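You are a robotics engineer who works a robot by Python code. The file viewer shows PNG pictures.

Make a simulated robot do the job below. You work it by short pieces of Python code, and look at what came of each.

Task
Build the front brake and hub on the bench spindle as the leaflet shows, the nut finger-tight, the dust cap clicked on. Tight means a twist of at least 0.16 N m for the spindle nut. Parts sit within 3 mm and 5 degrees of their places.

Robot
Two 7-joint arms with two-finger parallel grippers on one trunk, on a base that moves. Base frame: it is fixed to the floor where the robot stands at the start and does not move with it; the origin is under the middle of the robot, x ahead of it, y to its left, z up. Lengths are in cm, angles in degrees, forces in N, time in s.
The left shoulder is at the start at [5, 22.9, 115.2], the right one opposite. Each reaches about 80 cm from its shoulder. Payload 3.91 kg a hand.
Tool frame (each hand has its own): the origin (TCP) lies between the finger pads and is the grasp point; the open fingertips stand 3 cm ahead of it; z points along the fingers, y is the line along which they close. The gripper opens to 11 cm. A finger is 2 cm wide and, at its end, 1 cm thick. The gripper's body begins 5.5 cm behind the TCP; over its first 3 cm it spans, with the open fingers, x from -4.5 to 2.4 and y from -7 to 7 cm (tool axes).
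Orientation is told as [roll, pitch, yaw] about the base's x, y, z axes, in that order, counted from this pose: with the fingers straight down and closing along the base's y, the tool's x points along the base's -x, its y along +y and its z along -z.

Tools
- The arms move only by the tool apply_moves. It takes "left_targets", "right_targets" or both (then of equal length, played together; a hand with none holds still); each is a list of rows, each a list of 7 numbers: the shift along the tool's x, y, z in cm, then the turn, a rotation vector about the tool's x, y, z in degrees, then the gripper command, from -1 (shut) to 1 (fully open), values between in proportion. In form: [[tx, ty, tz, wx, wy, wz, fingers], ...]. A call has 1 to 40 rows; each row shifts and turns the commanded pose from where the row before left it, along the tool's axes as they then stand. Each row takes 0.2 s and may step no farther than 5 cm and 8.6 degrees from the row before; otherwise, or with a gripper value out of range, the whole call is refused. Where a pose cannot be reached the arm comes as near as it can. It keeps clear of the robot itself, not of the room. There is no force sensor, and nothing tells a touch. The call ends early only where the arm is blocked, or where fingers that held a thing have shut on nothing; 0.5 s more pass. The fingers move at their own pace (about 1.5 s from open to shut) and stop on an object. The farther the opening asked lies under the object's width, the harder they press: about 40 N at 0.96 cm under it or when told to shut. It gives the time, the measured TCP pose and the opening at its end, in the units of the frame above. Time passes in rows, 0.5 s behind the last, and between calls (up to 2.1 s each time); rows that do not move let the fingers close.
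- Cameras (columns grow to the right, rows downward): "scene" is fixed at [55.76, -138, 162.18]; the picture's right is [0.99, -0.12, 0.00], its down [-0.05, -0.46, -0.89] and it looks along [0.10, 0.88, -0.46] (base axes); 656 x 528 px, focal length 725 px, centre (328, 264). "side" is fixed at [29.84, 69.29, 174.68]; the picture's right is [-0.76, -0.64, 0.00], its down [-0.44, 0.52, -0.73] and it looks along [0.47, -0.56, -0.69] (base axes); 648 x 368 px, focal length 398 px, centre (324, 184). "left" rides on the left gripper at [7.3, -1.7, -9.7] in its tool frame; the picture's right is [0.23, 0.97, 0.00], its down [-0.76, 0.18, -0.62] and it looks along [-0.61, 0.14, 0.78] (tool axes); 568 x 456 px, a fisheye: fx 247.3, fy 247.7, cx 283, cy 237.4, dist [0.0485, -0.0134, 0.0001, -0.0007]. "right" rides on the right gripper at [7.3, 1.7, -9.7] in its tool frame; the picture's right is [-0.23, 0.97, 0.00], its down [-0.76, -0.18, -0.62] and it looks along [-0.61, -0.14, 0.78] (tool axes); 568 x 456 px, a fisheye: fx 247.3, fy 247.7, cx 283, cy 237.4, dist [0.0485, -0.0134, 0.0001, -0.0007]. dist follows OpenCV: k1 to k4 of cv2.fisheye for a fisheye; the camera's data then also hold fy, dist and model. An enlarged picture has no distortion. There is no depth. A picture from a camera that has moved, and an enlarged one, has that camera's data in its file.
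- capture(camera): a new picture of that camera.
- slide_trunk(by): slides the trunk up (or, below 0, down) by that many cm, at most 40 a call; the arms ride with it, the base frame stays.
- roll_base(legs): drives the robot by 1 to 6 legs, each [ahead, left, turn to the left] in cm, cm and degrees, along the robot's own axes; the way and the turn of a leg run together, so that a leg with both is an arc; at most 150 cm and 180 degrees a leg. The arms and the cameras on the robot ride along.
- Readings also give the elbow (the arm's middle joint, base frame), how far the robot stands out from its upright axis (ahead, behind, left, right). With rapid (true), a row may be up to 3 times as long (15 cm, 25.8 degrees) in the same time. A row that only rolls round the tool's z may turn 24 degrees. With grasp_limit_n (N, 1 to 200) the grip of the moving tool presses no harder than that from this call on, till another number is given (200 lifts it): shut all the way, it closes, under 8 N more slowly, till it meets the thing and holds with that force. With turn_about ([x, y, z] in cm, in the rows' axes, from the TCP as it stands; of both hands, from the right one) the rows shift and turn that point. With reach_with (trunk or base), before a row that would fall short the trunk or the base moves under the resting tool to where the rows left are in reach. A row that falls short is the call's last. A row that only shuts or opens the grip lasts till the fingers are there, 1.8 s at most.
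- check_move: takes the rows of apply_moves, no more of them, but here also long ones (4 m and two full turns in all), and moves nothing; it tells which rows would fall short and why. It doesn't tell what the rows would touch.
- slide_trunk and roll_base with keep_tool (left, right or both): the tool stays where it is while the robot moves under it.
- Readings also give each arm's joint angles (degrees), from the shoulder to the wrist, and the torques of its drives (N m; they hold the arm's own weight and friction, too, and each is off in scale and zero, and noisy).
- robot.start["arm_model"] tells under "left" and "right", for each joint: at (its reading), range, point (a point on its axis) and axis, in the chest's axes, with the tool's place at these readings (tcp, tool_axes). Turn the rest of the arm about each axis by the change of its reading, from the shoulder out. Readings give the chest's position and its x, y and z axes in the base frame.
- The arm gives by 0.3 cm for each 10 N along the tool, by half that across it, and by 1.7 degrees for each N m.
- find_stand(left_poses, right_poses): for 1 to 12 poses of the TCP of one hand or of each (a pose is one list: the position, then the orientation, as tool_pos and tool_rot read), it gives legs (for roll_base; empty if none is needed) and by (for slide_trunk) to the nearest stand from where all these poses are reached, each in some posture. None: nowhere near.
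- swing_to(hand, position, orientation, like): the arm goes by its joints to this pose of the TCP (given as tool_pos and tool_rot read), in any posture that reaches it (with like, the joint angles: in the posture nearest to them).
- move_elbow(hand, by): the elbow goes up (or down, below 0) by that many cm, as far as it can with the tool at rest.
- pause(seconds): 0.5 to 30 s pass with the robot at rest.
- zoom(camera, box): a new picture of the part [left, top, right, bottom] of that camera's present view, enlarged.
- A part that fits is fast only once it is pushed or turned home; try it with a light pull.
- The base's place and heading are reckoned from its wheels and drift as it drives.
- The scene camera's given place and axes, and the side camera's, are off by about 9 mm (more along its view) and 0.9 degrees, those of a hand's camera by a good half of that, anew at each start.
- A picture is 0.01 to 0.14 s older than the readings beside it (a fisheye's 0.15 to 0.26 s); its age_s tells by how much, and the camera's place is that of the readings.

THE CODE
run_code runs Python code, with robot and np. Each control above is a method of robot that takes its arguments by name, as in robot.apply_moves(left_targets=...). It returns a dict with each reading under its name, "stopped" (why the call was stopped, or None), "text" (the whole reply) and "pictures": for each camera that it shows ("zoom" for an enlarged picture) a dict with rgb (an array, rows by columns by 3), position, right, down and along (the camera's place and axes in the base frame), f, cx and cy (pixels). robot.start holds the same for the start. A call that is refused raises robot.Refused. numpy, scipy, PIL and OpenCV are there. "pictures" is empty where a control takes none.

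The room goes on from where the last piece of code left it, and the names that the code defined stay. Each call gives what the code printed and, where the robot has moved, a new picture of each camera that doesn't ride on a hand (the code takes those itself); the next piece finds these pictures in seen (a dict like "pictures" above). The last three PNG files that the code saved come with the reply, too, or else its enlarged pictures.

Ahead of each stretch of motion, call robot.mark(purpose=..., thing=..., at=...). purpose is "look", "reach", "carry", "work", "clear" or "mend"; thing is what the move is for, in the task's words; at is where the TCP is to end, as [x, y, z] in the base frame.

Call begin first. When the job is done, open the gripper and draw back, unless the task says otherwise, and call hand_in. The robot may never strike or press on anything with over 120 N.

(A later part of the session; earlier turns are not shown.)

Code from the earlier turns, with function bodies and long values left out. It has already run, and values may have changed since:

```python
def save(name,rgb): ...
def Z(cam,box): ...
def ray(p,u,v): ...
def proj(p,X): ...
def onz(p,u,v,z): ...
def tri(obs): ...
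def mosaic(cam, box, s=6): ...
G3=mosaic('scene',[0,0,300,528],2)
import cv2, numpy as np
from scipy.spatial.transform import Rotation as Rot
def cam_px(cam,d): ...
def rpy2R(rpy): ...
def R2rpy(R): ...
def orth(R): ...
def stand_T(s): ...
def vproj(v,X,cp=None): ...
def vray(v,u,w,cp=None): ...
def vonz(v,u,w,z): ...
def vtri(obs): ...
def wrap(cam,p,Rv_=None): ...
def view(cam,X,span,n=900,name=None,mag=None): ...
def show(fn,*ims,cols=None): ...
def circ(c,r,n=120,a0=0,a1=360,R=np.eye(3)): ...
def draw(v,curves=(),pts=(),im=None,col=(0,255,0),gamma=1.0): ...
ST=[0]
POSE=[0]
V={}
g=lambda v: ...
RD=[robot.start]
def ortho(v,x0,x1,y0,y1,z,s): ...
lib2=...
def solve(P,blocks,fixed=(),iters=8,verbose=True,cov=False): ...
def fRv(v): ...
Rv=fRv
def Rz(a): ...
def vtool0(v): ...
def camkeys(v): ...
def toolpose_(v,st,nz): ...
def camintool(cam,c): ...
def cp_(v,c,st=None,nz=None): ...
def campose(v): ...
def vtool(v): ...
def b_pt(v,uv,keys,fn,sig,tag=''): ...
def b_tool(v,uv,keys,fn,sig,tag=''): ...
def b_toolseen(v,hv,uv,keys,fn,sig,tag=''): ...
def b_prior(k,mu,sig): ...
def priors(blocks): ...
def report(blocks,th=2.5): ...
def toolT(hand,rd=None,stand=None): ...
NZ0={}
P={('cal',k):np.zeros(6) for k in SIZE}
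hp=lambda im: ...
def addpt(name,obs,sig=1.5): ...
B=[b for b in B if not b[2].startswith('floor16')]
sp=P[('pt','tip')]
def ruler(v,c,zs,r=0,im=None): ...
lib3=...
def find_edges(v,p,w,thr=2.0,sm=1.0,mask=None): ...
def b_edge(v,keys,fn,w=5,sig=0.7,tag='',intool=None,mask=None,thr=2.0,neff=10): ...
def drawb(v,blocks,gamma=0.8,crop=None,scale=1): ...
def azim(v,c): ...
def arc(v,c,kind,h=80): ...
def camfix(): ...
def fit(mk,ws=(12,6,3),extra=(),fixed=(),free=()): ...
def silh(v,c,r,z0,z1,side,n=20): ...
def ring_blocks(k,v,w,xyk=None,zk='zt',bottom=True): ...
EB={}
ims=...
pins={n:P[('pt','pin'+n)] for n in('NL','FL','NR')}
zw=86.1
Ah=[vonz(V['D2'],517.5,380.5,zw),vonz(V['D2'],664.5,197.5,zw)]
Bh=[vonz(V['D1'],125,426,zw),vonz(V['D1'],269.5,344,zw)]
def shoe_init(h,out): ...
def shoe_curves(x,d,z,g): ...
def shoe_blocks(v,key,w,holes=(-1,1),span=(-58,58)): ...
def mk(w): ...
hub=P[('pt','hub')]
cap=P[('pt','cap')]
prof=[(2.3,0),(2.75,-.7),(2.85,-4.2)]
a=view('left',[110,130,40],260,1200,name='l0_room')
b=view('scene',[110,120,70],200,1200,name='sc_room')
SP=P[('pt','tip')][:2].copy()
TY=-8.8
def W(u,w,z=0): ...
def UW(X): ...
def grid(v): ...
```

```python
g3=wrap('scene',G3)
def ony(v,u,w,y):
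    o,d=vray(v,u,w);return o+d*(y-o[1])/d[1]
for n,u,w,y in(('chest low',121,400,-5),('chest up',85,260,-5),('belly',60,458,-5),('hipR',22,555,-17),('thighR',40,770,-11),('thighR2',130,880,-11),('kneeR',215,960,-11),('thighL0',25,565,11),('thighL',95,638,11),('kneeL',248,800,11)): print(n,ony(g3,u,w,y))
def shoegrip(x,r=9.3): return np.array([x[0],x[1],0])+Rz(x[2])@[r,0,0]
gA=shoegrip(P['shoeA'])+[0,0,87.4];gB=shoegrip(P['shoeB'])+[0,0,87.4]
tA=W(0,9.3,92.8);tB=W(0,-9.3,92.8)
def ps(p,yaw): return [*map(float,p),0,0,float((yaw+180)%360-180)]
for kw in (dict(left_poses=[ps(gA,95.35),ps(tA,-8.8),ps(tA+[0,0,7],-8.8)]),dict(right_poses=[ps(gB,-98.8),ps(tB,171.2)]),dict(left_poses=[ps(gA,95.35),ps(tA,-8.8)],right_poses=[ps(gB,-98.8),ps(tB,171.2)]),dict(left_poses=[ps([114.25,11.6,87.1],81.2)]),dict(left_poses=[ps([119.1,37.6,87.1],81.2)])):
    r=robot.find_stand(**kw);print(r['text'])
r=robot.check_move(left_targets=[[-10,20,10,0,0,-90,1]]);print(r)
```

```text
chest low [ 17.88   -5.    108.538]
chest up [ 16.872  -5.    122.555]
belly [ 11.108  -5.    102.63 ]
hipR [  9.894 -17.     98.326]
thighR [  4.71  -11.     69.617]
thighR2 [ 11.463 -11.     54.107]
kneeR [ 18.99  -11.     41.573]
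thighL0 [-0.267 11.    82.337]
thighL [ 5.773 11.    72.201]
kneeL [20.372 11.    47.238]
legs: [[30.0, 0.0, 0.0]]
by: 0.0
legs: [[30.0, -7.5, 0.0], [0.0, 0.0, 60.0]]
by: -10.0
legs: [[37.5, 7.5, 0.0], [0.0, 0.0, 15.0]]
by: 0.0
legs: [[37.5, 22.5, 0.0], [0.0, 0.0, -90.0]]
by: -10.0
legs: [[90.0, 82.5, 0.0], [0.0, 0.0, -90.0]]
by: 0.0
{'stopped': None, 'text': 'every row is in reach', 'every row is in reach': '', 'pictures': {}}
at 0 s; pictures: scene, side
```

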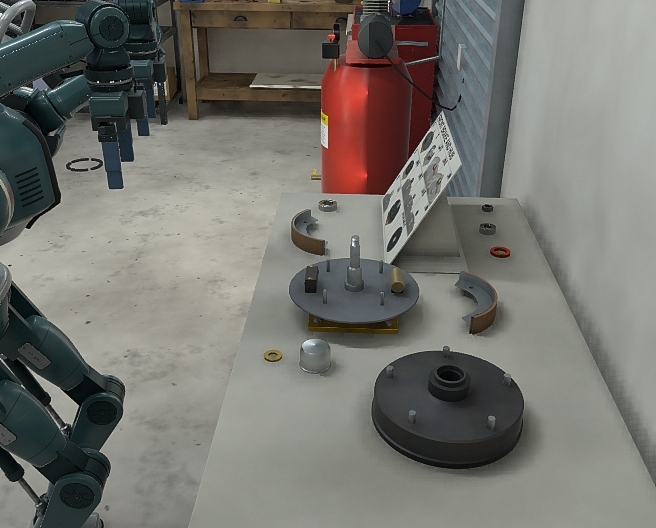

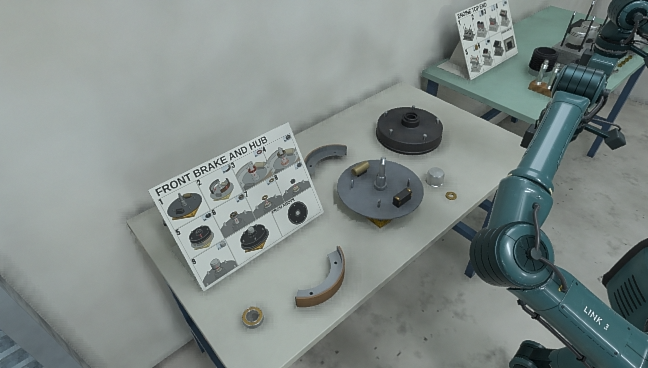

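```python
lib4=r'''
AM=robot.start['arm_model']
def fk(h,q):
    m=AM[h];R=np.eye(3);t=np.zeros(3);pts=[];ax=[]
    for i in range(7):
        a=np.array(m['axis'][i]);a=a/np.linalg.norm(a);p=np.array(m['point'][i])
        pts.append(R@p+t);ax.append(R@a)
        Ri=Rv(a*(q[i]-m['at'][i]));t=t+R@(p-Ri@p);R=R@Ri
    return R@np.array(m['tcp'])+t,R@orth(np.array(m['tool_axes']).T),np.array(pts),np.array(ax)
def rvec(R): return np.degrees(Rot.from_matrix(R).as_rotvec())
def ik(h,p,R,q0,it=40,center=0.0):
    q=np.array(q0,float);rg=np.array(AM[h]['range']);mid=rg.mean(1);hw=(rg[:,1]-rg[:,0])/2
    for k in range(it):
        x,Rx,pts,ax=fk(h,q);e=np.r_[p-x,np.radians(rvec(R@Rx.T))*20]
        J=np.vstack([np.cross(ax,x-pts).T,ax.T*20]);Jp=J.T@np.linalg.inv(J@J.T+np.eye(6)*0.5)
        dq=np.degrees(Jp@e)
        if k<it-8: dq+=(np.eye(7)-Jp@J)@(-center*((q-mid)/hw)**5)
        dq*=min(1,15/max(abs(dq).max(),1e-9));q=np.clip(q+dq,rg[:,0],rg[:,1])
        if center==0 and abs(e).max()<1e-3: break
    return q,np.linalg.norm(e),np.minimum(q-rg[:,0],rg[:,1]-q).min()
def chest(stand): return np.array([stand[0],stand[1],stand[3]]),Rz(stand[2])
def track(h,stand,poses,q0,n=6,pr=True):
    c,Rc=chest(stand);q=np.array(q0,float);out=[]
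    for i in range(len(poses)):
        a=np.array(poses[max(i-1,0)],float);b=np.array(poses[i],float);me=0;mm=999
        for s in (np.linspace(0,1,n+1)[1:] if i else [1]):
            x=a+(b-a)*s;q,e,m=ik(h,Rc.T@(x[:3]-c),Rc.T@rpy2R([0,0,x[3]]),q,it=25,center=8);me=max(me,e);mm=min(mm,m)
        el=c+Rc@fk(h,q)[2][3];out.append((q,me,mm))
        if pr: print(h,'local',(Rc.T@(b[:3]-c)).round(0),'q',q.round(0),'err %.2f marg %.0f'%(me,mm),'elbow uw',UW(el).round(0),round(el[2]))
    return out
'''
open('lib4.py','w').write(lib4);exec(lib4)
def home(h,stand,rd=None):
    rd=rd or RD[-1];c,Rc=chest(stand);x,R,_,_=fk(h,rd[h+'_joint angles']);return [*(c+Rc@x),R2rpy(R)[2]+stand[2]]
for u,w,hd,z in((-38,14,20,115),(-40,10,30,115),(-38,14,20,121),(-36,14,10,118)):
    st=[*W(u,w)[:2],TY+hd,z];print(np.round(st,1))
    track('left',st,[home('left',st),[*(gA+[0,0,10]),95.35],[*gA,95.35],[*(gA+[0,0,12]),95.35],[*(tA+[0,0,7]),-8.8],[*tA,-8.8]],RD[-1]['left_joint angles'])
    track('right',st,[home('right',st),[*(gB+[0,0,10]),-98.8],[*gB,-98.8],[*(gB+[0,0,12]),-98.8],[*(tB+[0,0,7]),-188.8],[*tB,-188.8]],RD[-1]['right_joint angles'])
```

```text
[ 39.7   8.8  11.2 115. ]
left local [35.  1.  9.] q [ 130.   15.  -87.   88.  -51.  103. -101.] err 0.00 marg 12 elbow uw [-21.  51.] 135
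left local [ 29.  10. -18.] q [ 108.   35. -104.  134.  -82.   78.    1.] err 0.00 marg 10 elbow uw [-23.  61.] 123
left local [ 29.  10. -28.] q [  85.   35. -105.  132. -105.   79.    2.] err 0.00 marg 9 elbow uw [-22.  62.] 112
left local [ 29.  10. -16.] q [106.  36. -98. 134. -79.  82.   0.] err 0.00 marg 9 elbow uw [-23.  62.] 122
left local [ 34. -17. -15.] q [ 104.  -16.  -96.   78.  -75.   84. -107.] err 0.00 marg 7 elbow uw [-11.  37.] 122
left local [ 34. -17. -22.] q [  93.  -16.  -99.   78.  -85.   81. -106.] err 0.00 marg 7 elbow uw [-10.  37.] 116
right local [ 35. -33.  11.] q [ -11.  130.   42.   95.  -47.  107. -149.] err 0.00 marg 8 elbow uw [-12. -26.] 135
right local [ 58. -34. -18.] q [-64. 146.  38.  64. -52.  70. -57.] err 0.00 marg 1 elbow uw [  3. -13.] 125
right local [ 58. -34. -28.] q [-66. 147.  29.  62. -45.  57. -60.] err 6.72 marg 0 elbow uw [  3. -12.] 124
right local [ 58. -34. -16.] q [-62. 146.  39.  63. -52.  73. -57.] err 4.70 marg 0 elbow uw [  3. -13.] 126
right local [ 28. -35. -15.] q [ 13. 115. -15. 137. -74.  72.  59.] err 0.00 marg 7 elbow uw [-17. -33.] 128
right local [ 28. -35. -22.] q [ -0. 110. -17. 137. -89.  64.  64.] err 0.00 marg 6 elbow uw [-14. -33.] 125
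[ 37.1   5.1  21.2 115. ]
left local [35.  1.  9.] q [ 130.   15.  -87.   88.  -51.  103. -101.] err 0.00 marg 12 elbow uw [-30.  49.] 135
left local [ 34.   7. -18.] q [ 107.   30. -104.  122.  -81.   78.  -16.] err 0.00 marg 20 elbow uw [-31.  58.] 123
left local [ 34.   7. -28.] q [  87.   29. -104.  120. -100.   78.  -14.] err 0.00 marg 22 elbow uw [-30.  58.] 113
left local [ 34.   7. -16.] q [105.  30. -99. 122. -79.  82. -16.] err 0.00 marg 22 elbow uw [-31.  58.] 122
left local [ 34. -21. -15.] q [ 102.  -22.  -95.   69.  -76.   85. -120.] err 0.00 marg 1 elbow uw [-17.  34.] 121
left local [ 34. -21. -22.] q [  91.  -22.  -97.   69.  -86.   83. -119.] err 0.00 marg 1 elbow uw [-16.  34.] 115
right local [ 35. -33.  11.] q [ -11.  130.   42.   95.  -47.  107. -149.] err 0.00 marg 8 elbow uw [ -8. -25.] 135
right local [ 55. -41. -18.] q [-58. 139.  29.  68. -51.  68. -54.] err 0.00 marg 8 elbow uw [  4. -14.] 126
right local [ 55. -41. -28.] q [-66. 143.  22.  65. -43.  55. -58.] err 2.50 marg 0 elbow uw [  5. -11.] 124
right local [ 55. -41. -16.] q [-56. 139.  30.  67. -51.  71. -54.] err 0.38 marg 0 elbow uw [  4. -14.] 127
right local [ 25. -37. -15.] q [ 26. 120. -30. 140. -73.  69.  62.] err 0.00 marg 4 elbow uw [-15. -33.] 129
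right local [ 25. -37. -22.] q [ 19. 112. -38. 140. -89.  63.  69.] err 0.00 marg 3 elbow uw [-11. -34.] 125
[ 39.7   8.8  11.2 121. ]
left local [35.  1.  9.] q [ 130.   15.  -87.   88.  -51.  103. -101.] err 0.00 marg 12 elbow uw [-21.  51.] 141
left local [ 29.  10. -24.] q [  97.   35. -107.  134.  -95.   76.    3.] err 0.00 marg 10 elbow uw [-22.  61.] 124
left local [ 29.  10. -34.] q [  74.   35. -106.  127. -116.   79.    0.] err 0.00 marg 11 elbow uw [-23.  61.] 113
left local [ 29.  10. -22.] q [  95.   36. -100.  134.  -93.   82.    2.] err 0.00 marg 10 elbow uw [-22.  62.] 123
left local [ 34. -17. -21.] q [  94.  -16.  -98.   79.  -84.   82. -106.] err 0.00 marg 7 elbow uw [-10.  37.] 123
left local [ 34. -17. -28.] q [  83.  -17. -100.   76.  -95.   80. -107.] err 0.00 marg 6 elbow uw [-10.  37.] 117
right local [ 35. -33.  11.] q [ -11.  130.   42.   95.  -47.  107. -149.] err 0.00 marg 8 elbow uw [-12. -26.] 141
right local [ 58. -34. -24.] q [-66. 147.  33.  63. -49.  62. -59.] err 2.81 marg 0 elbow uw [  3. -12.] 130
right local [ 58. -34. -34.] q [-66. 147.  25.  61. -40.  49. -63.] err 13.19 marg 0 elbow uw [  3. -12.] 130
right local [ 58. -34. -22.] q [-66. 147.  35.  64. -50.  65. -58.] err 10.97 marg 0 elbow uw [  3. -12.] 130
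right local [ 28. -35. -21.] q [  1. 112. -17. 138. -86.  63.  63.] err 0.00 marg 6 elbow uw [-14. -32.] 132
right local [ 28. -35. -28.] q [ -16.  100.  -10.  134. -103.   65.   68.] err 0.00 marg 7 elbow uw [-12. -33.] 125
[ 41.6   8.5   1.2 118. ]
left local [35.  1.  9.] q [ 130.   15.  -87.   88.  -51.  103. -101.] err 0.00 marg 12 elbow uw [-13.  47.] 138
left local [ 25.  15. -21.] q [ 101.   48. -105.  144.  -92.   80.   12.] err 1.77 marg 0 elbow uw [-17.  63.] 122
left local [ 25.  15. -31.] q [  73.   48. -104.  141. -118.   83.   10.] err 1.50 marg 0 elbow uw [-18.  63.] 111
left local [ 25.  15. -19.] q [ 98.  49. -97. 144. -88.  85.  11.] err 1.77 marg 0 elbow uw [-18.  63.] 121
left local [ 35. -11. -18.] q [101.  -4. -98.  93. -80.  81. -95.] err 0.00 marg 4 elbow uw [-4. 39.] 123
left local [ 35. -11. -25.] q [  91.   -4. -102.   92.  -90.   78.  -94.] err 0.00 marg 19 elbow uw [-4. 38.] 118
right local [ 35. -33.  11.] q [ -11.  130.   42.   95.  -47.  107. -149.] err 0.00 marg 8 elbow uw [-18. -29.] 138
right local [ 61. -23. -21.] q [-66. 147.  48.  60. -56.  70. -56.] err 10.61 marg 0 elbow uw [  0. -19.] 128
right local [ 61. -23. -31.] q [-66. 147.  38.  61. -51.  56. -58.] err 17.40 marg 0 elbow uw [  0. -19.] 127
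right local [ 61. -23. -19.] q [-66. 147.  50.  59. -57.  73. -56.] err 15.80 marg 0 elbow uw [  0. -19.] 128
right local [ 31. -29. -18.] q [-25. 120.  17. 135. -77.  64.  63.] err 1.46 marg 0 elbow uw [-14. -33.] 132
right local [ 31. -29. -25.] q [-40. 123.  16. 133. -90.  53.  69.] err 0.00 marg 9 elbow uw [-10. -31.] 130
at 0 s; pictures: none, as the robot has not moved
```

```python
QN=[95,30,-95,95,-85,80,-30]
print(fk('right',QN)[0],R2rpy(fk('right',QN)[1]),fk('left',QN)[0],R2rpy(fk('left',QN)[1]))
for u,w,hd,z in((-38,10,15,115),(-38,8,15,115),(-37,8,10,115)):
    st=[*W(u,w)[:2],TY+hd,z];print(np.round(st,1))
    track('left',st,[home('left',st),[*(gA+[0,0,10]),95.35],[*gA,95.35],[*(tA+[0,0,7]),-8.8],[*tA,-8.8]],RD[-1]['left_joint angles'])
    o=track('right',st,[[*(gB+[-8,-5,22]),-98.8],[*(gB+[0,0,10]),-98.8],[*gB,-98.8],[*(tB+[0,0,7]),-188.8],[*tB,-188.8]],QN)
q0=np.array(RD[-1]['right_joint angles'])
for s in np.linspace(0,1,6):
    x,R,pts,_=fk('right',q0+(o[0][0]-q0)*s);c,Rc=chest(st);print(UW(c+Rc@x),(c+Rc@x)[2],R2rpy(R),pts[3])
```

```text
[ 48.101  -8.16  -17.955] [  2.811   6.638 -85.225] [ 48.104   8.169 -17.95 ] [-2.803  6.63  85.228]
[ 39.1   4.8   6.2 115. ]
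left local [35.  1.  9.] q [ 130.   15.  -87.   88.  -51.  103. -101.] err 0.00 marg 12 elbow uw [-18.  45.] 135
left local [ 29.  16. -18.] q [ 106.   51. -103.  139.  -84.   82.   -4.] err 0.00 marg 5 elbow uw [-25.  61.] 120
left local [ 29.  16. -28.] q [  81.   51. -101.  136. -107.   82.   -3.] err 0.00 marg 5 elbow uw [-25.  61.] 111
left local [ 37. -11. -15.] q [ 104.   -3.  -97.   90.  -76.   83. -104.] err 0.00 marg 12 elbow uw [-9. 38.] 122
left local [ 37. -11. -22.] q [  95.   -4. -101.   90.  -85.   79. -103.] err 0.00 marg 19 elbow uw [-8. 38.] 117
right local [ 53. -29.  -6.] q [ 112.   45. -100.   77.  -76.   99.  -43.] err 0.00 marg 16 elbow uw [ -1. -25.] 123
right local [ 61. -25. -18.] q [ 95.  28. -99.  52. -82.  88. -51.] err 0.00 marg 19 elbow uw [  3. -16.] 117
right local [ 61. -25. -28.] q [ 83.  26. -95.  49. -90.  80. -52.] err 0.00 marg 28 elbow uw [  3. -15.] 111
right local [ 32. -28. -15.] q [ 98.  77. -90. 134. -83.  94.  72.] err 0.00 marg 10 elbow uw [-11. -37.] 116
right local [ 32. -28. -22.] q [ 81.  77. -88. 134. -96.  87.  72.] err 0.00 marg 9 elbow uw [-11. -37.] 114
[ 38.8   2.8   6.2 115. ]
left local [35.  1.  9.] q [ 130.   15.  -87.   88.  -51.  103. -101.] err 0.00 marg 12 elbow uw [-18.  43.] 135
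left local [ 30.  18. -18.] q [ 105.   56. -102.  139.  -85.   84.   -9.] err 0.00 marg 5 elbow uw [-28.  60.] 120
left local [ 30.  18. -28.] q [  79.   55.  -99.  136. -107.   82.   -8.] err 0.00 marg 5 elbow uw [-27.  60.] 111
left local [ 37.  -9. -15.] q [ 104.    1.  -97.   92.  -77.   83. -105.] err 0.00 marg 11 elbow uw [-9. 38.] 122
left local [ 37.  -9. -22.] q [  95.   -0. -101.   93.  -85.   79. -103.] err 0.00 marg 23 elbow uw [-9. 38.] 117
right local [ 54. -27.  -6.] q [ 111.   42. -100.   76.  -76.   98.  -41.] err 0.00 marg 17 elbow uw [ -0. -26.] 124
right local [ 62. -23. -18.] q [ 95.  25. -99.  50. -82.  88. -50.] err 0.00 marg 20 elbow uw [  4. -16.] 117
right local [ 62. -23. -28.] q [ 83.  23. -95.  46. -89.  80. -52.] err 0.00 marg 28 elbow uw [  4. -15.] 111
right local [ 32. -27. -15.] q [100.  72. -92. 134. -83.  93.  76.] err 0.00 marg 10 elbow uw [ -9. -38.] 117
right local [ 32. -27. -22.] q [ 84.  73. -91. 134. -96.  87.  76.] err 0.00 marg 10 elbow uw [ -9. -38.] 114
[ 39.7   2.7   1.2 115. ]
left local [35.  1.  9.] q [ 130.   15.  -87.   88.  -51.  103. -101.] err 0.00 marg 12 elbow uw [-14.  41.] 135
left local [ 27.  21. -18.] q [ 104.   64. -101.  144.  -85.   86.   -6.] err 0.87 marg 0 elbow uw [-26.  61.] 118
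left local [ 27.  21. -28.] q [  74.   64.  -96.  142. -110.   83.   -6.] err 0.93 marg 0 elbow uw [-26.  60.] 111
left local [ 37.  -5. -15.] q [104.   7. -97. 100. -77.  82. -99.] err 0.00 marg 5 elbow uw [-7. 38.] 122
left local [ 37.  -5. -22.] q [  96.    6. -102.  100.  -86.   78.  -98.] err 0.00 marg 29 elbow uw [-6. 38.] 118
right local [ 55. -23.  -6.] q [ 111.   35. -100.   73.  -74.   97.  -43.] err 0.00 marg 18 elbow uw [ -1. -25.] 124
right local [ 63. -18. -18.] q [ 95.  16. -99.  44. -82.  88. -53.] err 0.00 marg 21 elbow uw [  3. -15.] 117
right local [ 63. -18. -28.] q [ 83.  14. -95.  40. -90.  81. -54.] err 0.00 marg 28 elbow uw [  3. -14.] 111
right local [ 33. -23. -15.] q [102.  65. -95. 132. -82.  91.  76.] err 0.00 marg 12 elbow uw [ -9. -38.] 118
right local [ 33. -23. -22.] q [ 88.  65. -95. 132. -95.  86.  77.] err 0.00 marg 12 elbow uw [ -9. -38.] 114
[  3.46  -17.929] 126.34796417904352 [-0.03  -0.031  0.015] [ 10.225 -45.743  20.387]
[  4.015 -31.17 ] 121.94312258691927 [ 16.965   4.173 -40.342] [  4.103 -51.662  11.693]
[  7.305 -33.291] 112.0332826666693 [ 21.413  24.626 -62.992] [  6.162 -53.896   1.632]
[ 13.303 -24.402] 105.29604416203489 [  8.109  36.547 -78.22 ] [ 14.878 -52.134  -3.546]
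[ 17.78  -12.123] 104.84163225363389 [ -5.782  26.126 -89.455] [ 24.793 -46.831  -0.569]
[20.801 -4.656] 109.40000000000005 [   0.    0. -100.] [ 29.962 -38.996   9.089]
at 0 s; pictures: none, as the robot has not moved
```

```python
lib5=r'''
CMD={};GRIP={'left':11.,'right':11.}
def got(r,pr=True):
    RD.append({**RD[-1],**r});POSE[0]+=1
    if r.get('stopped'): print('STOPPED',r['stopped']);print(r['text'])
    return r
def rawT(h,rd=None):
    rd=rd or RD[-1];return np.array(rd[h+'_tool_pos'],float),rpy2R(rd[h+'_tool_rot'])
def sync(*hs):
    for h in hs or('left','right'): CMD[h]=rawT(h)
def w2r(p,R=np.eye(3)):
    Rs,ts=stand_T(P[('st',ST[0])]);return Rs.T@(np.array(p,float)-ts),Rs.T@R
def r2w(p,R=np.eye(3)):
    Rs,ts=stand_T(P[('st',ST[0])]);return Rs@np.array(p,float)+ts,Rs@R
def basepose():
    b=RD[-1]['robot x, y, heading'];return np.array([*r2w([b[0],b[1],0])[0][:2],b[2]+P[('st',ST[0])][2]])
def leg(a,b):
    th=np.radians(b[2]-a[2]);d=Rz(-a[2])[:2,:2]@(np.array(b[:2])-np.array(a[:2]))
    if abs(th)>1e-6:
        s,c=np.sin(th)/th,(1-np.cos(th))/th;d=np.linalg.solve([[s,-c],[c,s]],d)
    return [float(d[0]),float(d[1]),float(np.degrees(th))]
def drive(goals,**kw):
    pts=[basepose()]+list(goals);legs=[leg(a,b) for a,b in zip(pts,pts[1:])];print('legs',np.round(legs,1))
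    r=got(robot.roll_base(legs=legs,**kw));P[('st',ST[0]+1)]=P[('st',ST[0])].copy();ST[0]+=1;sync();return r
def mark(purpose,thing,at): robot.mark(purpose=purpose,thing=thing,at=[round(float(x),2) for x in w2r(at[:3])[0]])
def path(h,wps,v=4.6,wv=8.2,rad=5.,ease=2.0,grip=None,gspan=(0,.7),N=None):
    """wps: world [x,y,z,yaw(,roll,pitch)], yaw unwrapped near the present one (or as given with yaw0)"""
    p0,R0=r2w(*CMD[h]);e=R2rpy(R0)
    y0=YAW[h]+((e[2]-YAW[h]+180)%360-180)
    pts=[np.array([*p0,y0,e[0],e[1]])]+[np.array(list(w)+[0,0][:6-len(w)],float) for w in wps]
    d=[pts[0]]
    for i in range(1,len(pts)-1):
        a,b,c=pts[i-1:i+2];la=np.linalg.norm((b-a)[:3]);lc=np.linalg.norm((c-b)[:3])
        rr=rad[i-1] if np.ndim(rad) else rad
        s=b+(a-b)*min(rr/max(la,1e-6),.5 if i>1 else .8);t=b+(c-b)*min(rr/max(lc,1e-6),.5 if i<len(pts)-2 else .8)
        d+=[(1-u)**2*s+2*u*(1-u)*b+u*u*t for u in np.linspace(0,1,12)]
    d=np.array(d+[pts[-1]]);dd=np.diff(d,axis=0)
    L=np.r_[0,np.cumsum(np.maximum(np.linalg.norm(dd[:,:3],axis=1)/v,np.linalg.norm(dd[:,3:],axis=1)/wv)+1e-9)]
    n=1
    while True:
        k=np.arange(n);sp=np.minimum(1,np.minimum(k+.7,n-k-.3)/(ease+.5))
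        if sp.sum()>=L[-1] and n>=(N or 1): break
        n+=1
    s=np.cumsum(sp)/sp.sum()
    X=np.stack([np.interp(s*L[-1],L,d[:,j]) for j in range(6)],-1)
    g0=GRIP[h];g1=g0 if grip is None else grip
    G=g0+(g1-g0)*np.clip((np.arange(1,n+1)/n-gspan[0])/(gspan[1]-gspan[0]),0,1)
    return X,G
def torows(h,X,G):
    p,R=CMD[h];rows=[]
    for x,g in zip(X,G):
        q,Q=w2r(x[:3],rpy2R([x[4],x[5],x[3]]))
        rows.append([*map(float,R.T@(q-p)),*map(float,rvec(R.T@Q)),float(np.clip(g/5.5-1,-1,1))]);p,R=q,Q
    return rows,(p,R)
def state(h):
    p,R=toolT(h);c,C=r2w(*CMD[h])
    print(h,'at',p.round(2),R2rpy(R).round(1),'off cmd',(p-c).round(2),rvec(R@C.T).round(2),'w',RD[-1][h+'_grip_width'],'q',RD[-1][h+'_joint angles'],'tq',RD[-1][h+'_joint torques'],'chest z',RD[-1]['chest position'][2])
def play(tr,check=False,**kw):
    n=max(len(t[0]) for t in tr.values());rows={};end={}
    for h,(X,G) in tr.items():
        X=np.vstack([X]+[X[-1:]]*(n-len(X)));G=np.r_[G,[G[-1]]*(n-len(G))];rows[h],end[h]=torows(h,X,G)
    if check:
        if n>40:
            ix=np.unique(np.linspace(0,n-1,40).round().astype(int));rows={h:torows(h,t[0][np.minimum(ix,len(t[0])-1)],t[1][np.minimum(ix,len(t[0])-1)])[0] for h,t in tr.items()}
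        t=robot.check_move(**{h+'_targets':r for h,r in rows.items()})['text'];print(n,'rows:',t);return t.startswith('every row is in reach')
    for i in range(0,n,40):
        r=got(robot.apply_moves(**{h+'_targets':r_[i:i+40] for h,r_ in rows.items()},**kw))
        if r['stopped']: break
    for h in tr:
        GRIP[h]=float(tr[h][1][-1])
        if r['stopped']: sync(h);e=R2rpy(toolT(h)[1])[2];ys=tr[h][0][:,3];YAW[h]=float(ys[np.argmin(abs((ys-e+180)%360-180))])
        else: CMD[h]=end[h];YAW[h]=float(tr[h][0][-1][3])
        state(h)
    return r
def go(h,wps,limit=None,**kw):
    t={h:path(h,wps,**kw)}
    if not play(t,check=True): raise RuntimeError('not in reach')
    r=play(t,**({'grasp_limit_n':limit} if limit else {}))
    if r['stopped']: raise RuntimeError('stopped')
    return r
def grip(h,w,limit=None):
    r=got(robot.apply_moves(**{h+'_targets':[[0,0,0,0,0,0,float(np.clip(w/5.5-1,-1,1))]]},**({'grasp_limit_n':limit} if limit else {})));GRIP[h]=w;state(h);return r
def cmdw(h):
    p,R=r2w(*CMD[h]);e=R2rpy(R);return np.array([*p,YAW[h]+((e[2]-YAW[h]+180)%360-180),e[0],e[1]])
'''
open('lib5.py','w').write(lib5);exec(lib5);YAW={'left':8.,'right':8.}
st1=[*W(-39,9)[:2],TY+17,115.16]
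mark('reach','brake shoe',home('left',st1))
r=drive([st1[:3]]);print(r['text']);print(st1)
```

```text
legs [[38.2  1.2  8.4]]
time: 2.7
left_tool_pos: [73.57, 9.83, 124.01]
left_tool_rot: [0.1, -0.1, 8.8]
left_grip_width: 11.01
left_joint angles: [118.1, 12.3, -71.1, 87.8, -61.0, 113.4, -93.6]
left_joint torques: [12.79, 0.42, 4.93, -1.49, 0.03, 0.16, -0.02]
left_elbow: [66.05, 35.97, 130.1]
right_tool_pos: [78.6, -22.84, 126.41]
right_tool_rot: [0.1, 0.0, 8.7]
right_grip_width: 11.02
right_joint angles: [-10.2, 130.2, 40.2, 95.5, -46.0, 106.7, -149.4]
right_joint torques: [6.21, 5.42, 4.28, -3.15, -0.01, 0.11, -0.02]
right_elbow: [55.77, -39.82, 135.77]
trunk travel left (down, up): [-37.2, 13.1]
robot x, y, heading: [38.54, 4.24, 8.7]
stands out: [40.1, 29.5, 34.1, 53.1]
chest position: [38.89, 3.8, 115.16]
chest axes: [[0.9884, 0.1521, -0.0005], [-0.1521, 0.9884, 0.0001], [0.0005, 0.0, 1.0]]
[np.float64(37.91590388323085), np.float64(3.978354129523023), 8.2, 115.16]
at 3 s; pictures: scene, side
```

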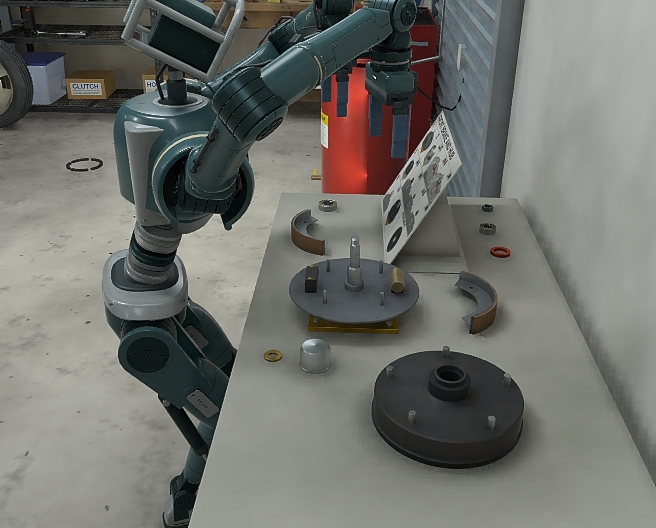

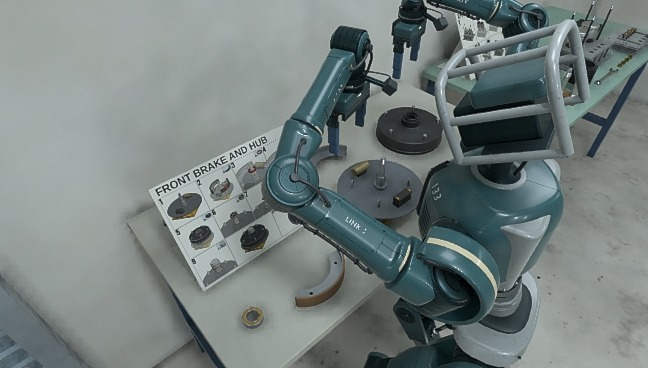

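```python
def basepose():
    c=RD[-1]['chest position'];a=RD[-1]['chest axes'][0]
    return np.array([*r2w(c)[0][:2],np.degrees(np.arctan2(a[1],a[0]))+P[('st',ST[0])][2]])
def fkw(h,rd):
    x,R,_,_=fk(h,rd[h+'_joint angles']);C=orth(np.array(rd['chest axes']).T);return np.array(rd['chest position'])+C@x,C@R
a=view('left',W(0,0,91),32,1400,name='l1_plate',mag=7);b=view('right',W(0,0,91),32,1400,name='r1_plate',mag=7)
for h,v,i in(('left',V['left_f0'],0),('right',V['right_f0'],0),('left',a,1),('right',b,1)):
    for p,R in(rawT(h,RD[i]),vtool0(v),fkw(h,RD[i])): print(h,p,R2rpy(R))
P['sp']=np.array([*SP,TY]);P['zp']=np.array([89.3])
def pinxy(sp,g,i): return np.array([sp[0],sp[1],0])+Rz(sp[2])@[g[1]*[-1,1,-1,1][i],g[0]*[1,1,-1,-1][i],0]
def plate_curves():
    sp=P['sp'];z=P['zp'][0];c=[circ([sp[0],sp[1],z+h],r) for r,h in((13.5,0),(2,0),(2,1.4),(.6,11.7))]
    for i in range(4): c+=[circ(pinxy(sp,P['ping'],i)+[0,0,z+h],r) for r,h in((.4,0),(.2,3.0))]
    return c
show('a.png',draw(a,plate_curves()));show('b.png',draw(b,plate_curves()))
```

```text
left [ 35.27   0.64 123.99] [0.  0.  0.1]
left [ 35.277   0.743 124.06 ] [0.003 0.001 0.098]
left [ 35.239   0.689 124.019] [-0.051 -0.038  0.055]
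right [ 35.28 -32.57 126.61] [-0.1  0.   0. ]
right [ 35.289 -32.611 126.596] [0.11  0.004 0.002]
right [ 35.332 -32.54  126.508] [-0.03  -0.031  0.015]
left [ 73.57   9.83 124.01] [ 0.1 -0.1  8.8]
left [ 73.491   9.947 124.178] [0.049 0.027 8.737]
left [ 73.632   9.822 124.001] [-0.046 -0.01   8.803]
right [ 78.6  -22.84 126.41] [0.1 0.  8.7]
right [ 78.674 -22.974 126.481] [-0.047  0.007  8.781]
right [ 78.779 -23.006 126.488] [-0.025 -0.003  8.763]
at 3 s; pictures: a.png, b.png
```

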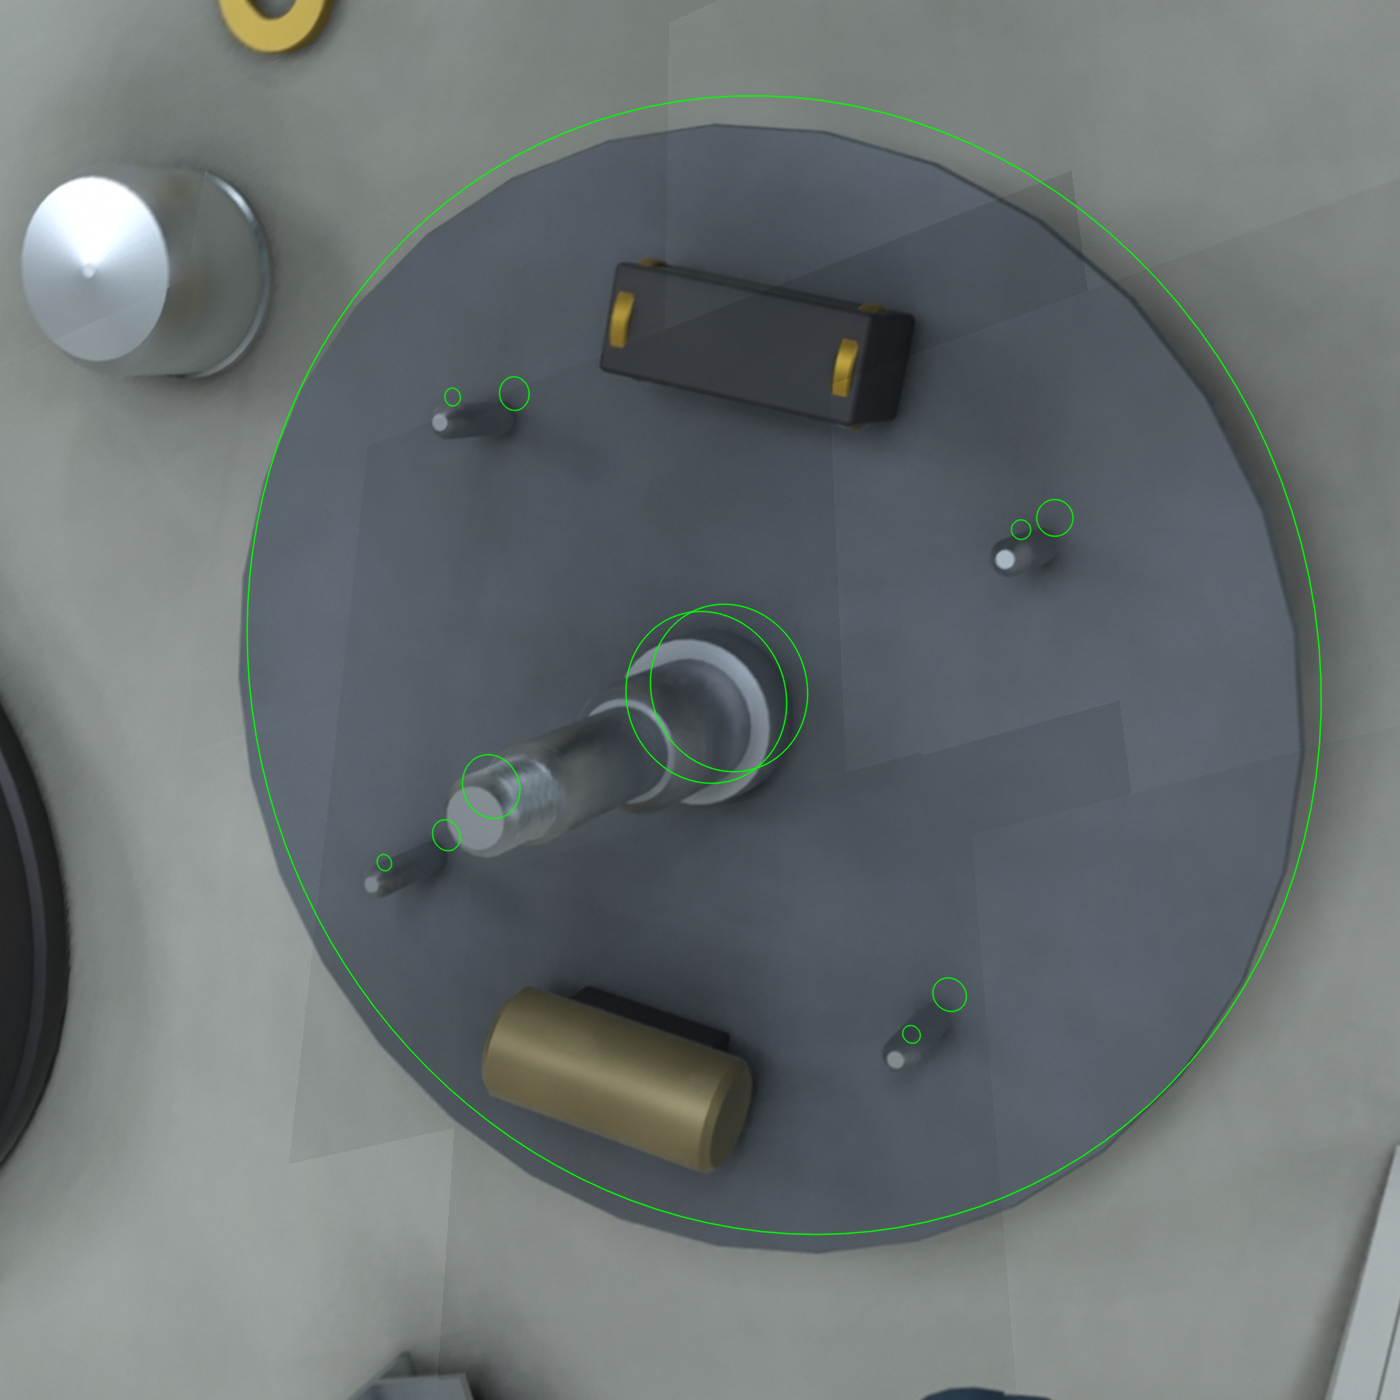

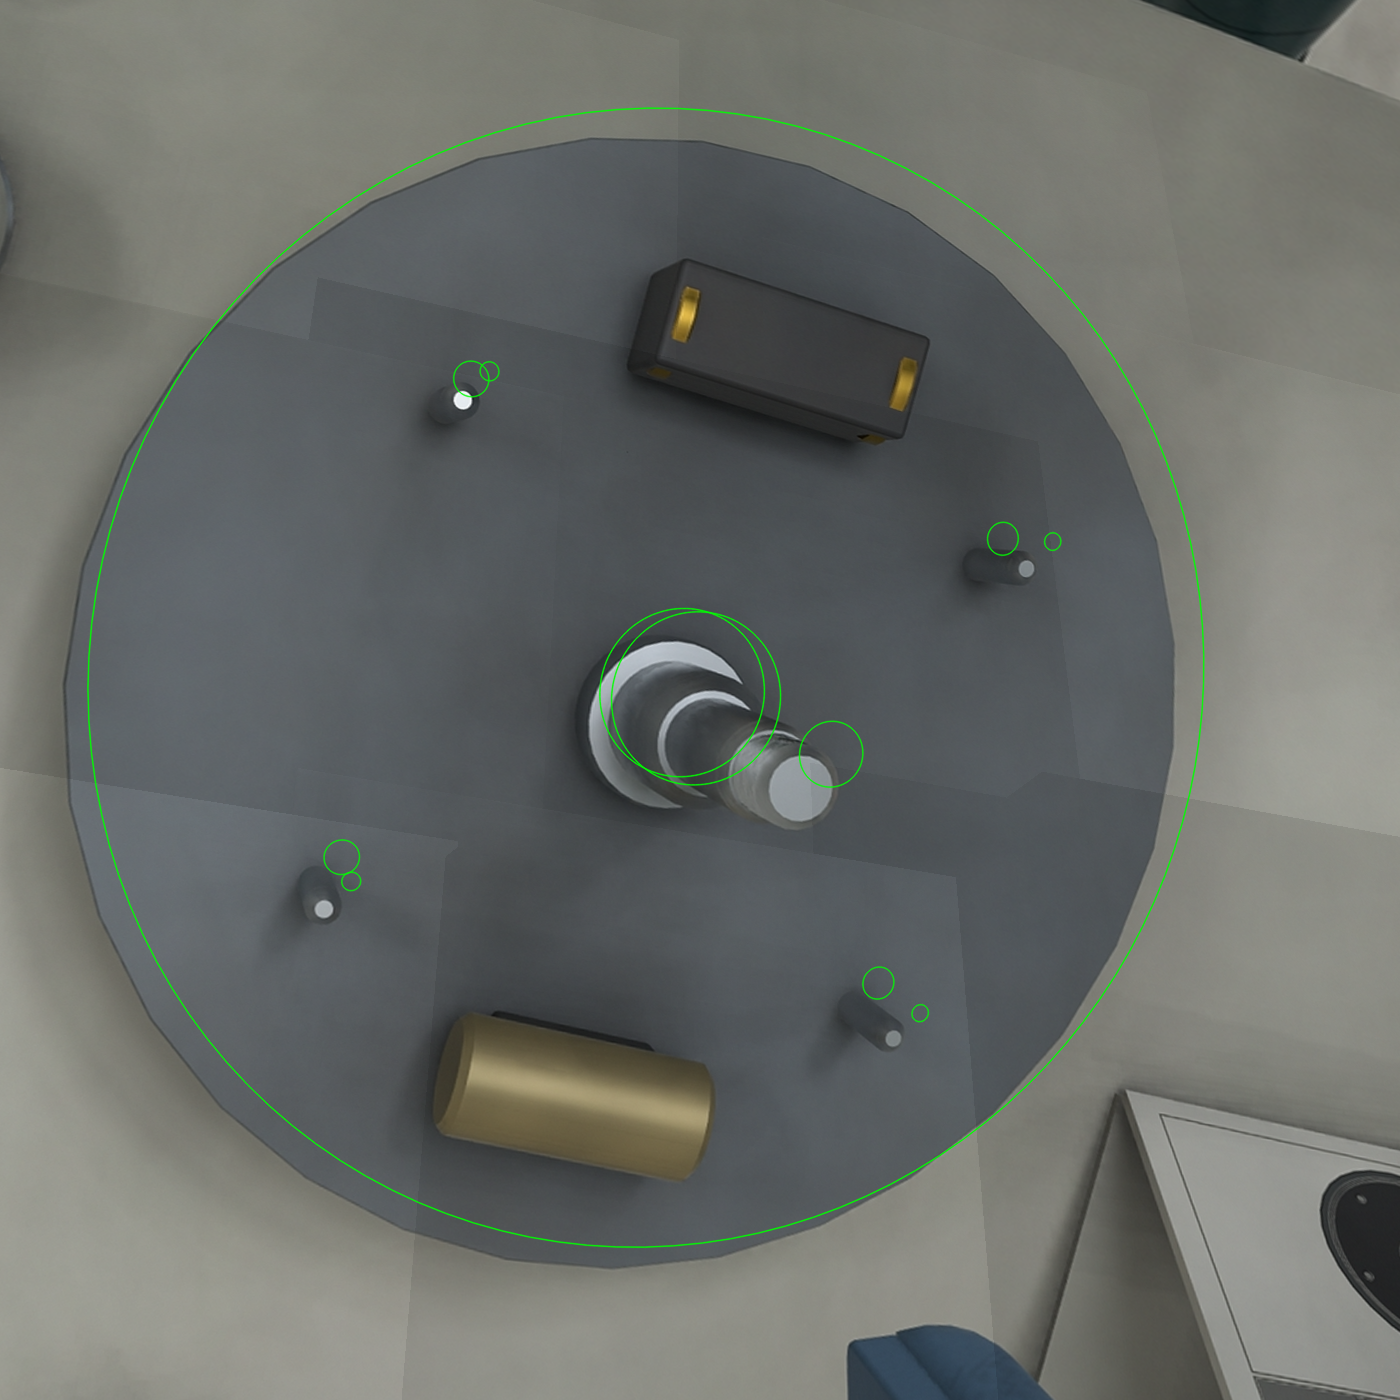

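```python
lib6=r'''
def setnz(v,rd=None,usefk=True):
    h=v['cam'];rd=rd or RD[v['pose']];p0,R0=vtool0(v)
    c=[(rawT(h,rd),1),((p0,R0),1)]+([(fkw(h,rd),FKW[0])] if usefk else [])
    NZ0[('nz',h,v['pose'])]=sum(np.r_[p-p0,rvec(R@R0.T)]*w for (p,R),w in c)/sum(w for _,w in c)
    if not np.any(P.get(('nz',h,v['pose']),0)): P[('nz',h,v['pose'])]=NZ0[('nz',h,v['pose'])].copy()
def poly(c,r,ph,n=32,a0=0,a1=360):
    a=np.arange(n)*360/n;a=np.concatenate([a+k*360/n for k in(.25,.5,.75)]);a=np.sort((a+ph0[0]-a0)%360);a=a[a<a1-a0]+a0-ph0[0]
    rr=r*np.cos(np.pi/n)/np.cos(np.radians((a%(360/n))-180/n));a=np.radians(a+ph)
    return np.array(c)+np.stack([rr*np.cos(a),rr*np.sin(a),0*a],-1)
def plate_blocks(v,w,pins=(0,1,2,3),tip=True,rim=True,sil=False,mask=None):
    out=[]
    for i in pins: out.append(b_edge(v,['sp','ping','zpin','rtip'],lambda s,g,z,r,i=i:circ(pinxy(s,g,i)+[0,0,z[0]],r[0],20),min(w,5),tag='pin%d'%i,mask=mask))
    if tip: out.append(b_edge(v,['sp','ztip','rtip'],lambda s,z,r:circ([s[0],s[1],z[0]],r[1],30),w,tag='tip',mask=mask))
    if rim:
        a=(0,360) if rim is True else rim
        out.append(b_edge(v,['sp','zp','rpl'],lambda s,z,r:poly([s[0],s[1],z[0]-.05],r[0],s[2],32,*a),w,tag='rim',sig=1.2,mask=mask))
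    if sil:
        az=azim(v,P['sp'])
        for sg in(-1,1):
            d=Rz(az+sg*89.7)[:,0]
            for j,z0,z1 in((0,-1.8,-.6),(1,-6.3,-2.8),(2,-9.7,-7.8)):
                out.append(b_edge(v,['sp','ztip','rsp'],lambda s,z,r,j=j,z0=z0,z1=z1,d=d:np.array([s[0],s[1],z[0]])+r[j]*d+np.outer(np.linspace(z0,z1,15),[0,0,1]),w,tag='sil',neff=4))
            for i in range(4):
                out.append(b_edge(v,['sp','ping','zpin','rsp'],lambda s,g,z,r,i=i,d=d:pinxy(s,g,i)+r[3]*d+np.outer(z[0]+np.linspace(-2.6,-.8,12),[0,0,1]),w,tag='pinsil',neff=4))
    return out
def allB(): return B+sum(EB.values(),[])
def gsolve(**kw):
    bl=allB();return solve(P,bl+priors(bl),**kw)
'''
open('lib6.py','w').write(lib6);exec(lib6);FKW=[2.];ph0=[TY]
for n in('left_f0','right_f0','l1_plate','r1_plate'): setnz(V[n])
P['ztip']=np.array([100.95]);P['rtip']=np.array([.19,.6]);P['rpl']=np.array([13.45]);P['rsp']=np.array([.8,1,1.5,.4])
addpt('pinNR',[('l1_plate',440,422),('r1_plate',463,400)]);addpt('pinNL',[('l1_plate',1005,559),('r1_plate',1026,568)]);addpt('pinFL',[('l1_plate',895,1059),('r1_plate',893,1038)]);addpt('tip',[('l1_plate',475,818),('r1_plate',800,788)]);addpt('cap',[('l1_plate',88,270)])
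solve(P,B+priors(B));report(B)
P['sp'][:2]=P[('pt','tip')][:2];P['ztip'][0]=P[('pt','tip')][2]
def mk(w): return plate_blocks(V['l1_plate'],w)+plate_blocks(V['r1_plate'],w)+plate_blocks(V['S1'],min(w,4),(),True,arc(V['S1'],SP,'far'),True)+plate_blocks(V['D1'],min(w,4),(),False,arc(V['D1'],SP,'far'),True)
EB={'shoes':EB['shoes'],'washer':EB['washer']}
EB['plate'],sd=fit(mk,ws=(6,4,3))
sd=gsolve();report(allB())
def pp(*ks):
    for k in ks or [k for k in sd if k[0] not in('fl','nz','pt')]: print(k,P[k].round(3),sd.get(k,np.zeros(1)).round(3))
pp()
show('a.png',drawb(V['r1_plate'],EB['plate'],scale=.6),drawb(V['D1'],EB['plate'])[300:,250:850])
```

```text
chi2 45.4 res 254 par 131 it 3
chi2 3748.3 res 2838 par 164 it 7
   cap:za [-0.1  2.9]
   washer:D1 [-0.8  2.7]
   priorfing [-0.   2.5  0.3]
   shoeB 2.6
   washer 2.8
   washer 2.7
   washer 3.1
   washer 2.6
   washer 2.7
   washer 2.6
   washer 3.0
   washer 2.5
   washer 3.1
   washer 2.6
   washer 3.0
('cal', 'left') [-0.141 -0.196 -0.509 -0.009 -0.277  0.187] [0.029 0.039 0.064 0.061 0.076 0.077]
('st', 0) [ 0.  0. -0.] [0.001 0.001 0.001]
zfl [0.199] [0.164]
('cal', 'right') [ 0.033  0.305  0.397 -0.305 -0.125  0.059] [0.027 0.039 0.061 0.061 0.073 0.075]
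('cal', 'scene') [-0.228  0.224 -2.483 -0.137 -0.419 -0.737] [0.178 0.087 0.174 0.028 0.073 0.046]
('cal', 'side') [ 0.193  0.356 -0.564  0.694 -0.282  0.588] [0.148 0.103 0.136 0.039 0.07  0.062]
zstud [91.12] [0.077]
zpin [92.295] [0.072]
fing [0.995 5.576 3.016] [0.016 0.019 0.048]
('st', 1) [-0.77   0.24   0.137] [0.072 0.075 0.084]
shoeA [  75.356   24.804 -174.345] [0.091 0.082 0.092]
shd [ 7.4   10.3   10.701 11.154  2.141  4.001  0.464] [1000.    1000.       0.014    0.014    0.007    0.007    0.003]
zt [83.827] [0.078]
ping [6.741 5.659] [0.009 0.007]
shoeB [ 93.934 -12.603  -8.413] [0.091 0.095 0.111]
('xy', 'washer') [ 59.617 -34.269] [0.08  0.195]
('dim', 'washer') [  8.884 -16.26  -51.774] [0.178 0.416 1.266]
sp [ 75.034 -10.983  -8.805] [0.066 0.067 0.089]
rtip [0.191 0.598] [0.002 0.003]
ztip [101.012] [0.066]
zp [89.297] [0.077]
rpl [13.479] [0.021]
rsp [0.793 0.985 1.487 0.402] [0.008 0.007 0.007 0.004]
at 3 s; pictures: a.png
```

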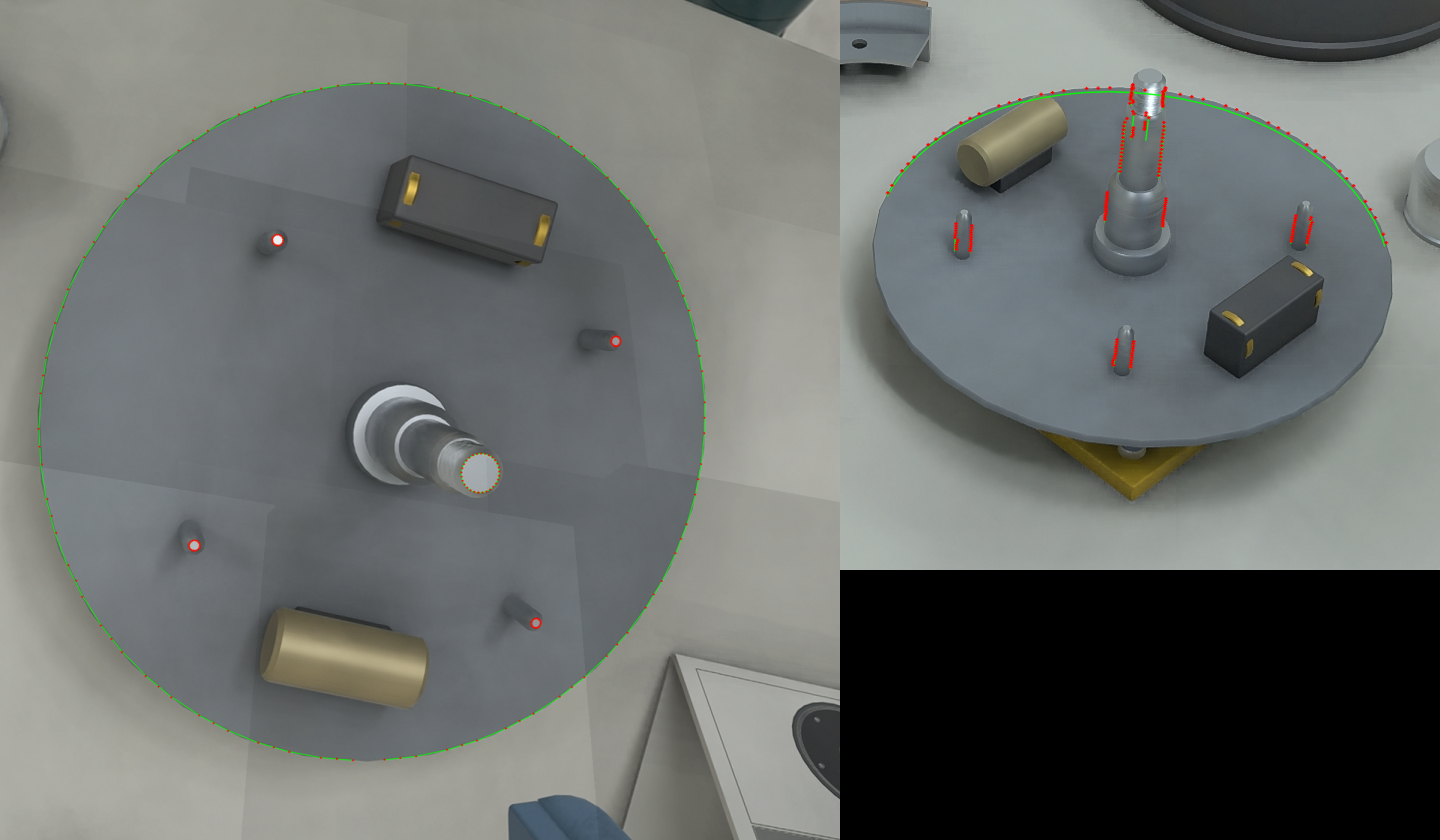

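```python
lib2=lib2.replace("verbose=True,cov=False","verbose=True,cauchy=False").replace("w=np.minimum(1,2.5/np.maximum(abs(r0),1e-9))","w=1/(1+(r0/b[3]['c'])**2) if cauchy and len(b)>3 else np.minimum(1,2.5/np.maximum(abs(r0),1e-9))").replace("if not cols: continue","if not cols or not len(r0): continue").replace("        if np.sqrt((r**2).mean())>th or","        if not len(r): continue\n        if np.sqrt((r**2).mean())>th or").replace("[.04]*3+[.08]*3","[.035]*3+[.035]*3")
exec(lib2)
lib3=lib3.replace("return np.sign(r)*c*np.sqrt(np.log1p((r/c)**2))/sg","return r/sg").replace("dict(v=v,pr=pru,e=e,ok=ok)","dict(v=v,pr=pru,e=e,ok=ok,nrm=nrm,c=max(1.0,w/4)/sg)").replace("verbose=False)\n    return bl,sd","verbose=False,cauchy=True)\n    prune(bl)\n    return bl,sd")+'''
def prune(bl,th=2.0):
    for b in bl:
        if len(b)>3:
            d=b[3];r=((d['pr'](*[P[k] for k in b[0]])-d['e'])*d['nrm']).sum(1);d['ok']&=abs(r)<th
'''
exec(lib3)
P[('xy','washer')]=P[('pt','washer')][:2].copy();P[('dim','washer')]=np.array([1.742,.865,.443])
EB={};sd=gsolve();P['sp'][:2]=P[('pt','tip')][:2];P['ztip'][0]=P[('pt','tip')][2];P['zp'][0]=89.35;P['zt'][0]=P[('pt','washer')][2]-.44;P[('xy','washer')]=P[('pt','washer')][:2].copy()
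view('left',[57.59,-26.49,84.3],6,400,name='l1_washer',mag=10);view('right',[57.59,-26.49,84.3],6,400,name='r1_washer',mag=10)
view('left',[68,24,86],24,1000,name='l1_shoeA',mag=8);view('right',[68,24,86],24,1000,name='r1_shoeA',mag=10)
view('left',[101,-13,86],24,1000,name='l1_shoeB',mag=8);view('right',[101,-13,86],24,1000,name='r1_shoeB',mag=8)
def mkshoes(w):
    return shoe_blocks(V['sd_shoeA'],'shoeA',w)+shoe_blocks(V['sc_shoeA'],'shoeA',w,(-1,))+shoe_blocks(V['l0_shoeA'],'shoeA',w,(-1,),(-35,58))+shoe_blocks(V['r0_shoeA'],'shoeA',w,(-1,))+shoe_blocks(V['sd_shoeB'],'shoeB',w,span=(-58,35))+shoe_blocks(V['sc_shoeB'],'shoeB',w,(1,))+sum([shoe_blocks(V[c+'1_'+s],s,w) for c in'lr' for s in('shoeA','shoeB')],[])
mkplate=mk
for it in range(2):
    EB['washer'],_=fit(lambda w:sum([ring_blocks('washer',V[n],w) for n in V if n.endswith('_washer')],[]),ws=(10,5))
    EB['shoes'],_=fit(mkshoes,ws=(6,3));EB['plate'],_=fit(mkplate,ws=(6,3))
    sd=gsolve()
report(allB());pp()
show('a.png',*[drawb(V[n],EB['shoes'],scale=.6) for n in('l1_shoeA','l1_shoeB','r1_shoeB')])
```

```text
chi2 46.2 res 254 par 131 it 2
chi2 651.4 res 2702 par 164 it 5
chi2 600.1 res 3025 par 164 it 3
   priorfing [-0.   2.7  0.3]
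   washer [-0.4 -0.3 -0.6 -0.9  2.8  2.2]
   shoeBh [-2.1 -2.6  0.6 -1.   1.8]
   shoeB [0.8 2.7]
   shoeBh [ 0.8 -1.8 -2.3  0.6 -0.5 -0.4  2.7]
('cal', 'left') [-0.163 -0.218 -0.582 -0.114 -0.204  0.293] [0.023 0.036 0.057 0.028 0.05  0.057]
('st', 0) [0. 0. 0.] [0.001 0.001 0.001]
zfl [0.183] [0.146]
('cal', 'right') [-0.004  0.302  0.43  -0.32   0.01   0.151] [0.022 0.036 0.054 0.028 0.049 0.057]
('cal', 'scene') [-0.542  0.617 -2.154  0.079 -0.298 -0.792] [0.15  0.062 0.146 0.009 0.062 0.034]
('cal', 'side') [ 0.396  0.096 -0.442  0.577 -0.406  0.887] [0.117 0.074 0.117 0.02  0.053 0.048]
zstud [91.094] [0.07]
zpin [92.406] [0.065]
fing [0.996 5.58  3.014] [0.016 0.017 0.048]
('st', 1) [-0.739  0.357  0.02 ] [0.059 0.062 0.036]
('xy', 'washer') [ 57.593 -26.487] [0.043 0.041]
('dim', 'washer') [1.727 0.875 0.464] [0.003 0.002 0.005]
zt [84.067] [0.069]
shoeA [  75.406   24.917 -174.698] [0.079 0.071 0.074]
shd [ 7.4   10.3   10.67  11.123  2.157  3.984  0.463] [1000.    1000.       0.012    0.012    0.006    0.006    0.002]
ping [6.729 5.647] [0.008 0.006]
shoeB [ 93.884 -12.522  -7.051] [0.075 0.075 0.082]
sp [ 75.035 -10.854  -8.914] [0.058 0.056 0.071]
rtip [0.191 0.598] [0.002 0.003]
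ztip [101.11] [0.061]
zp [89.485] [0.068]
rpl [13.436] [0.017]
rsp [0.79  0.981 1.485 0.399] [0.007 0.007 0.007 0.004]
at 3 s; pictures: a.png
```

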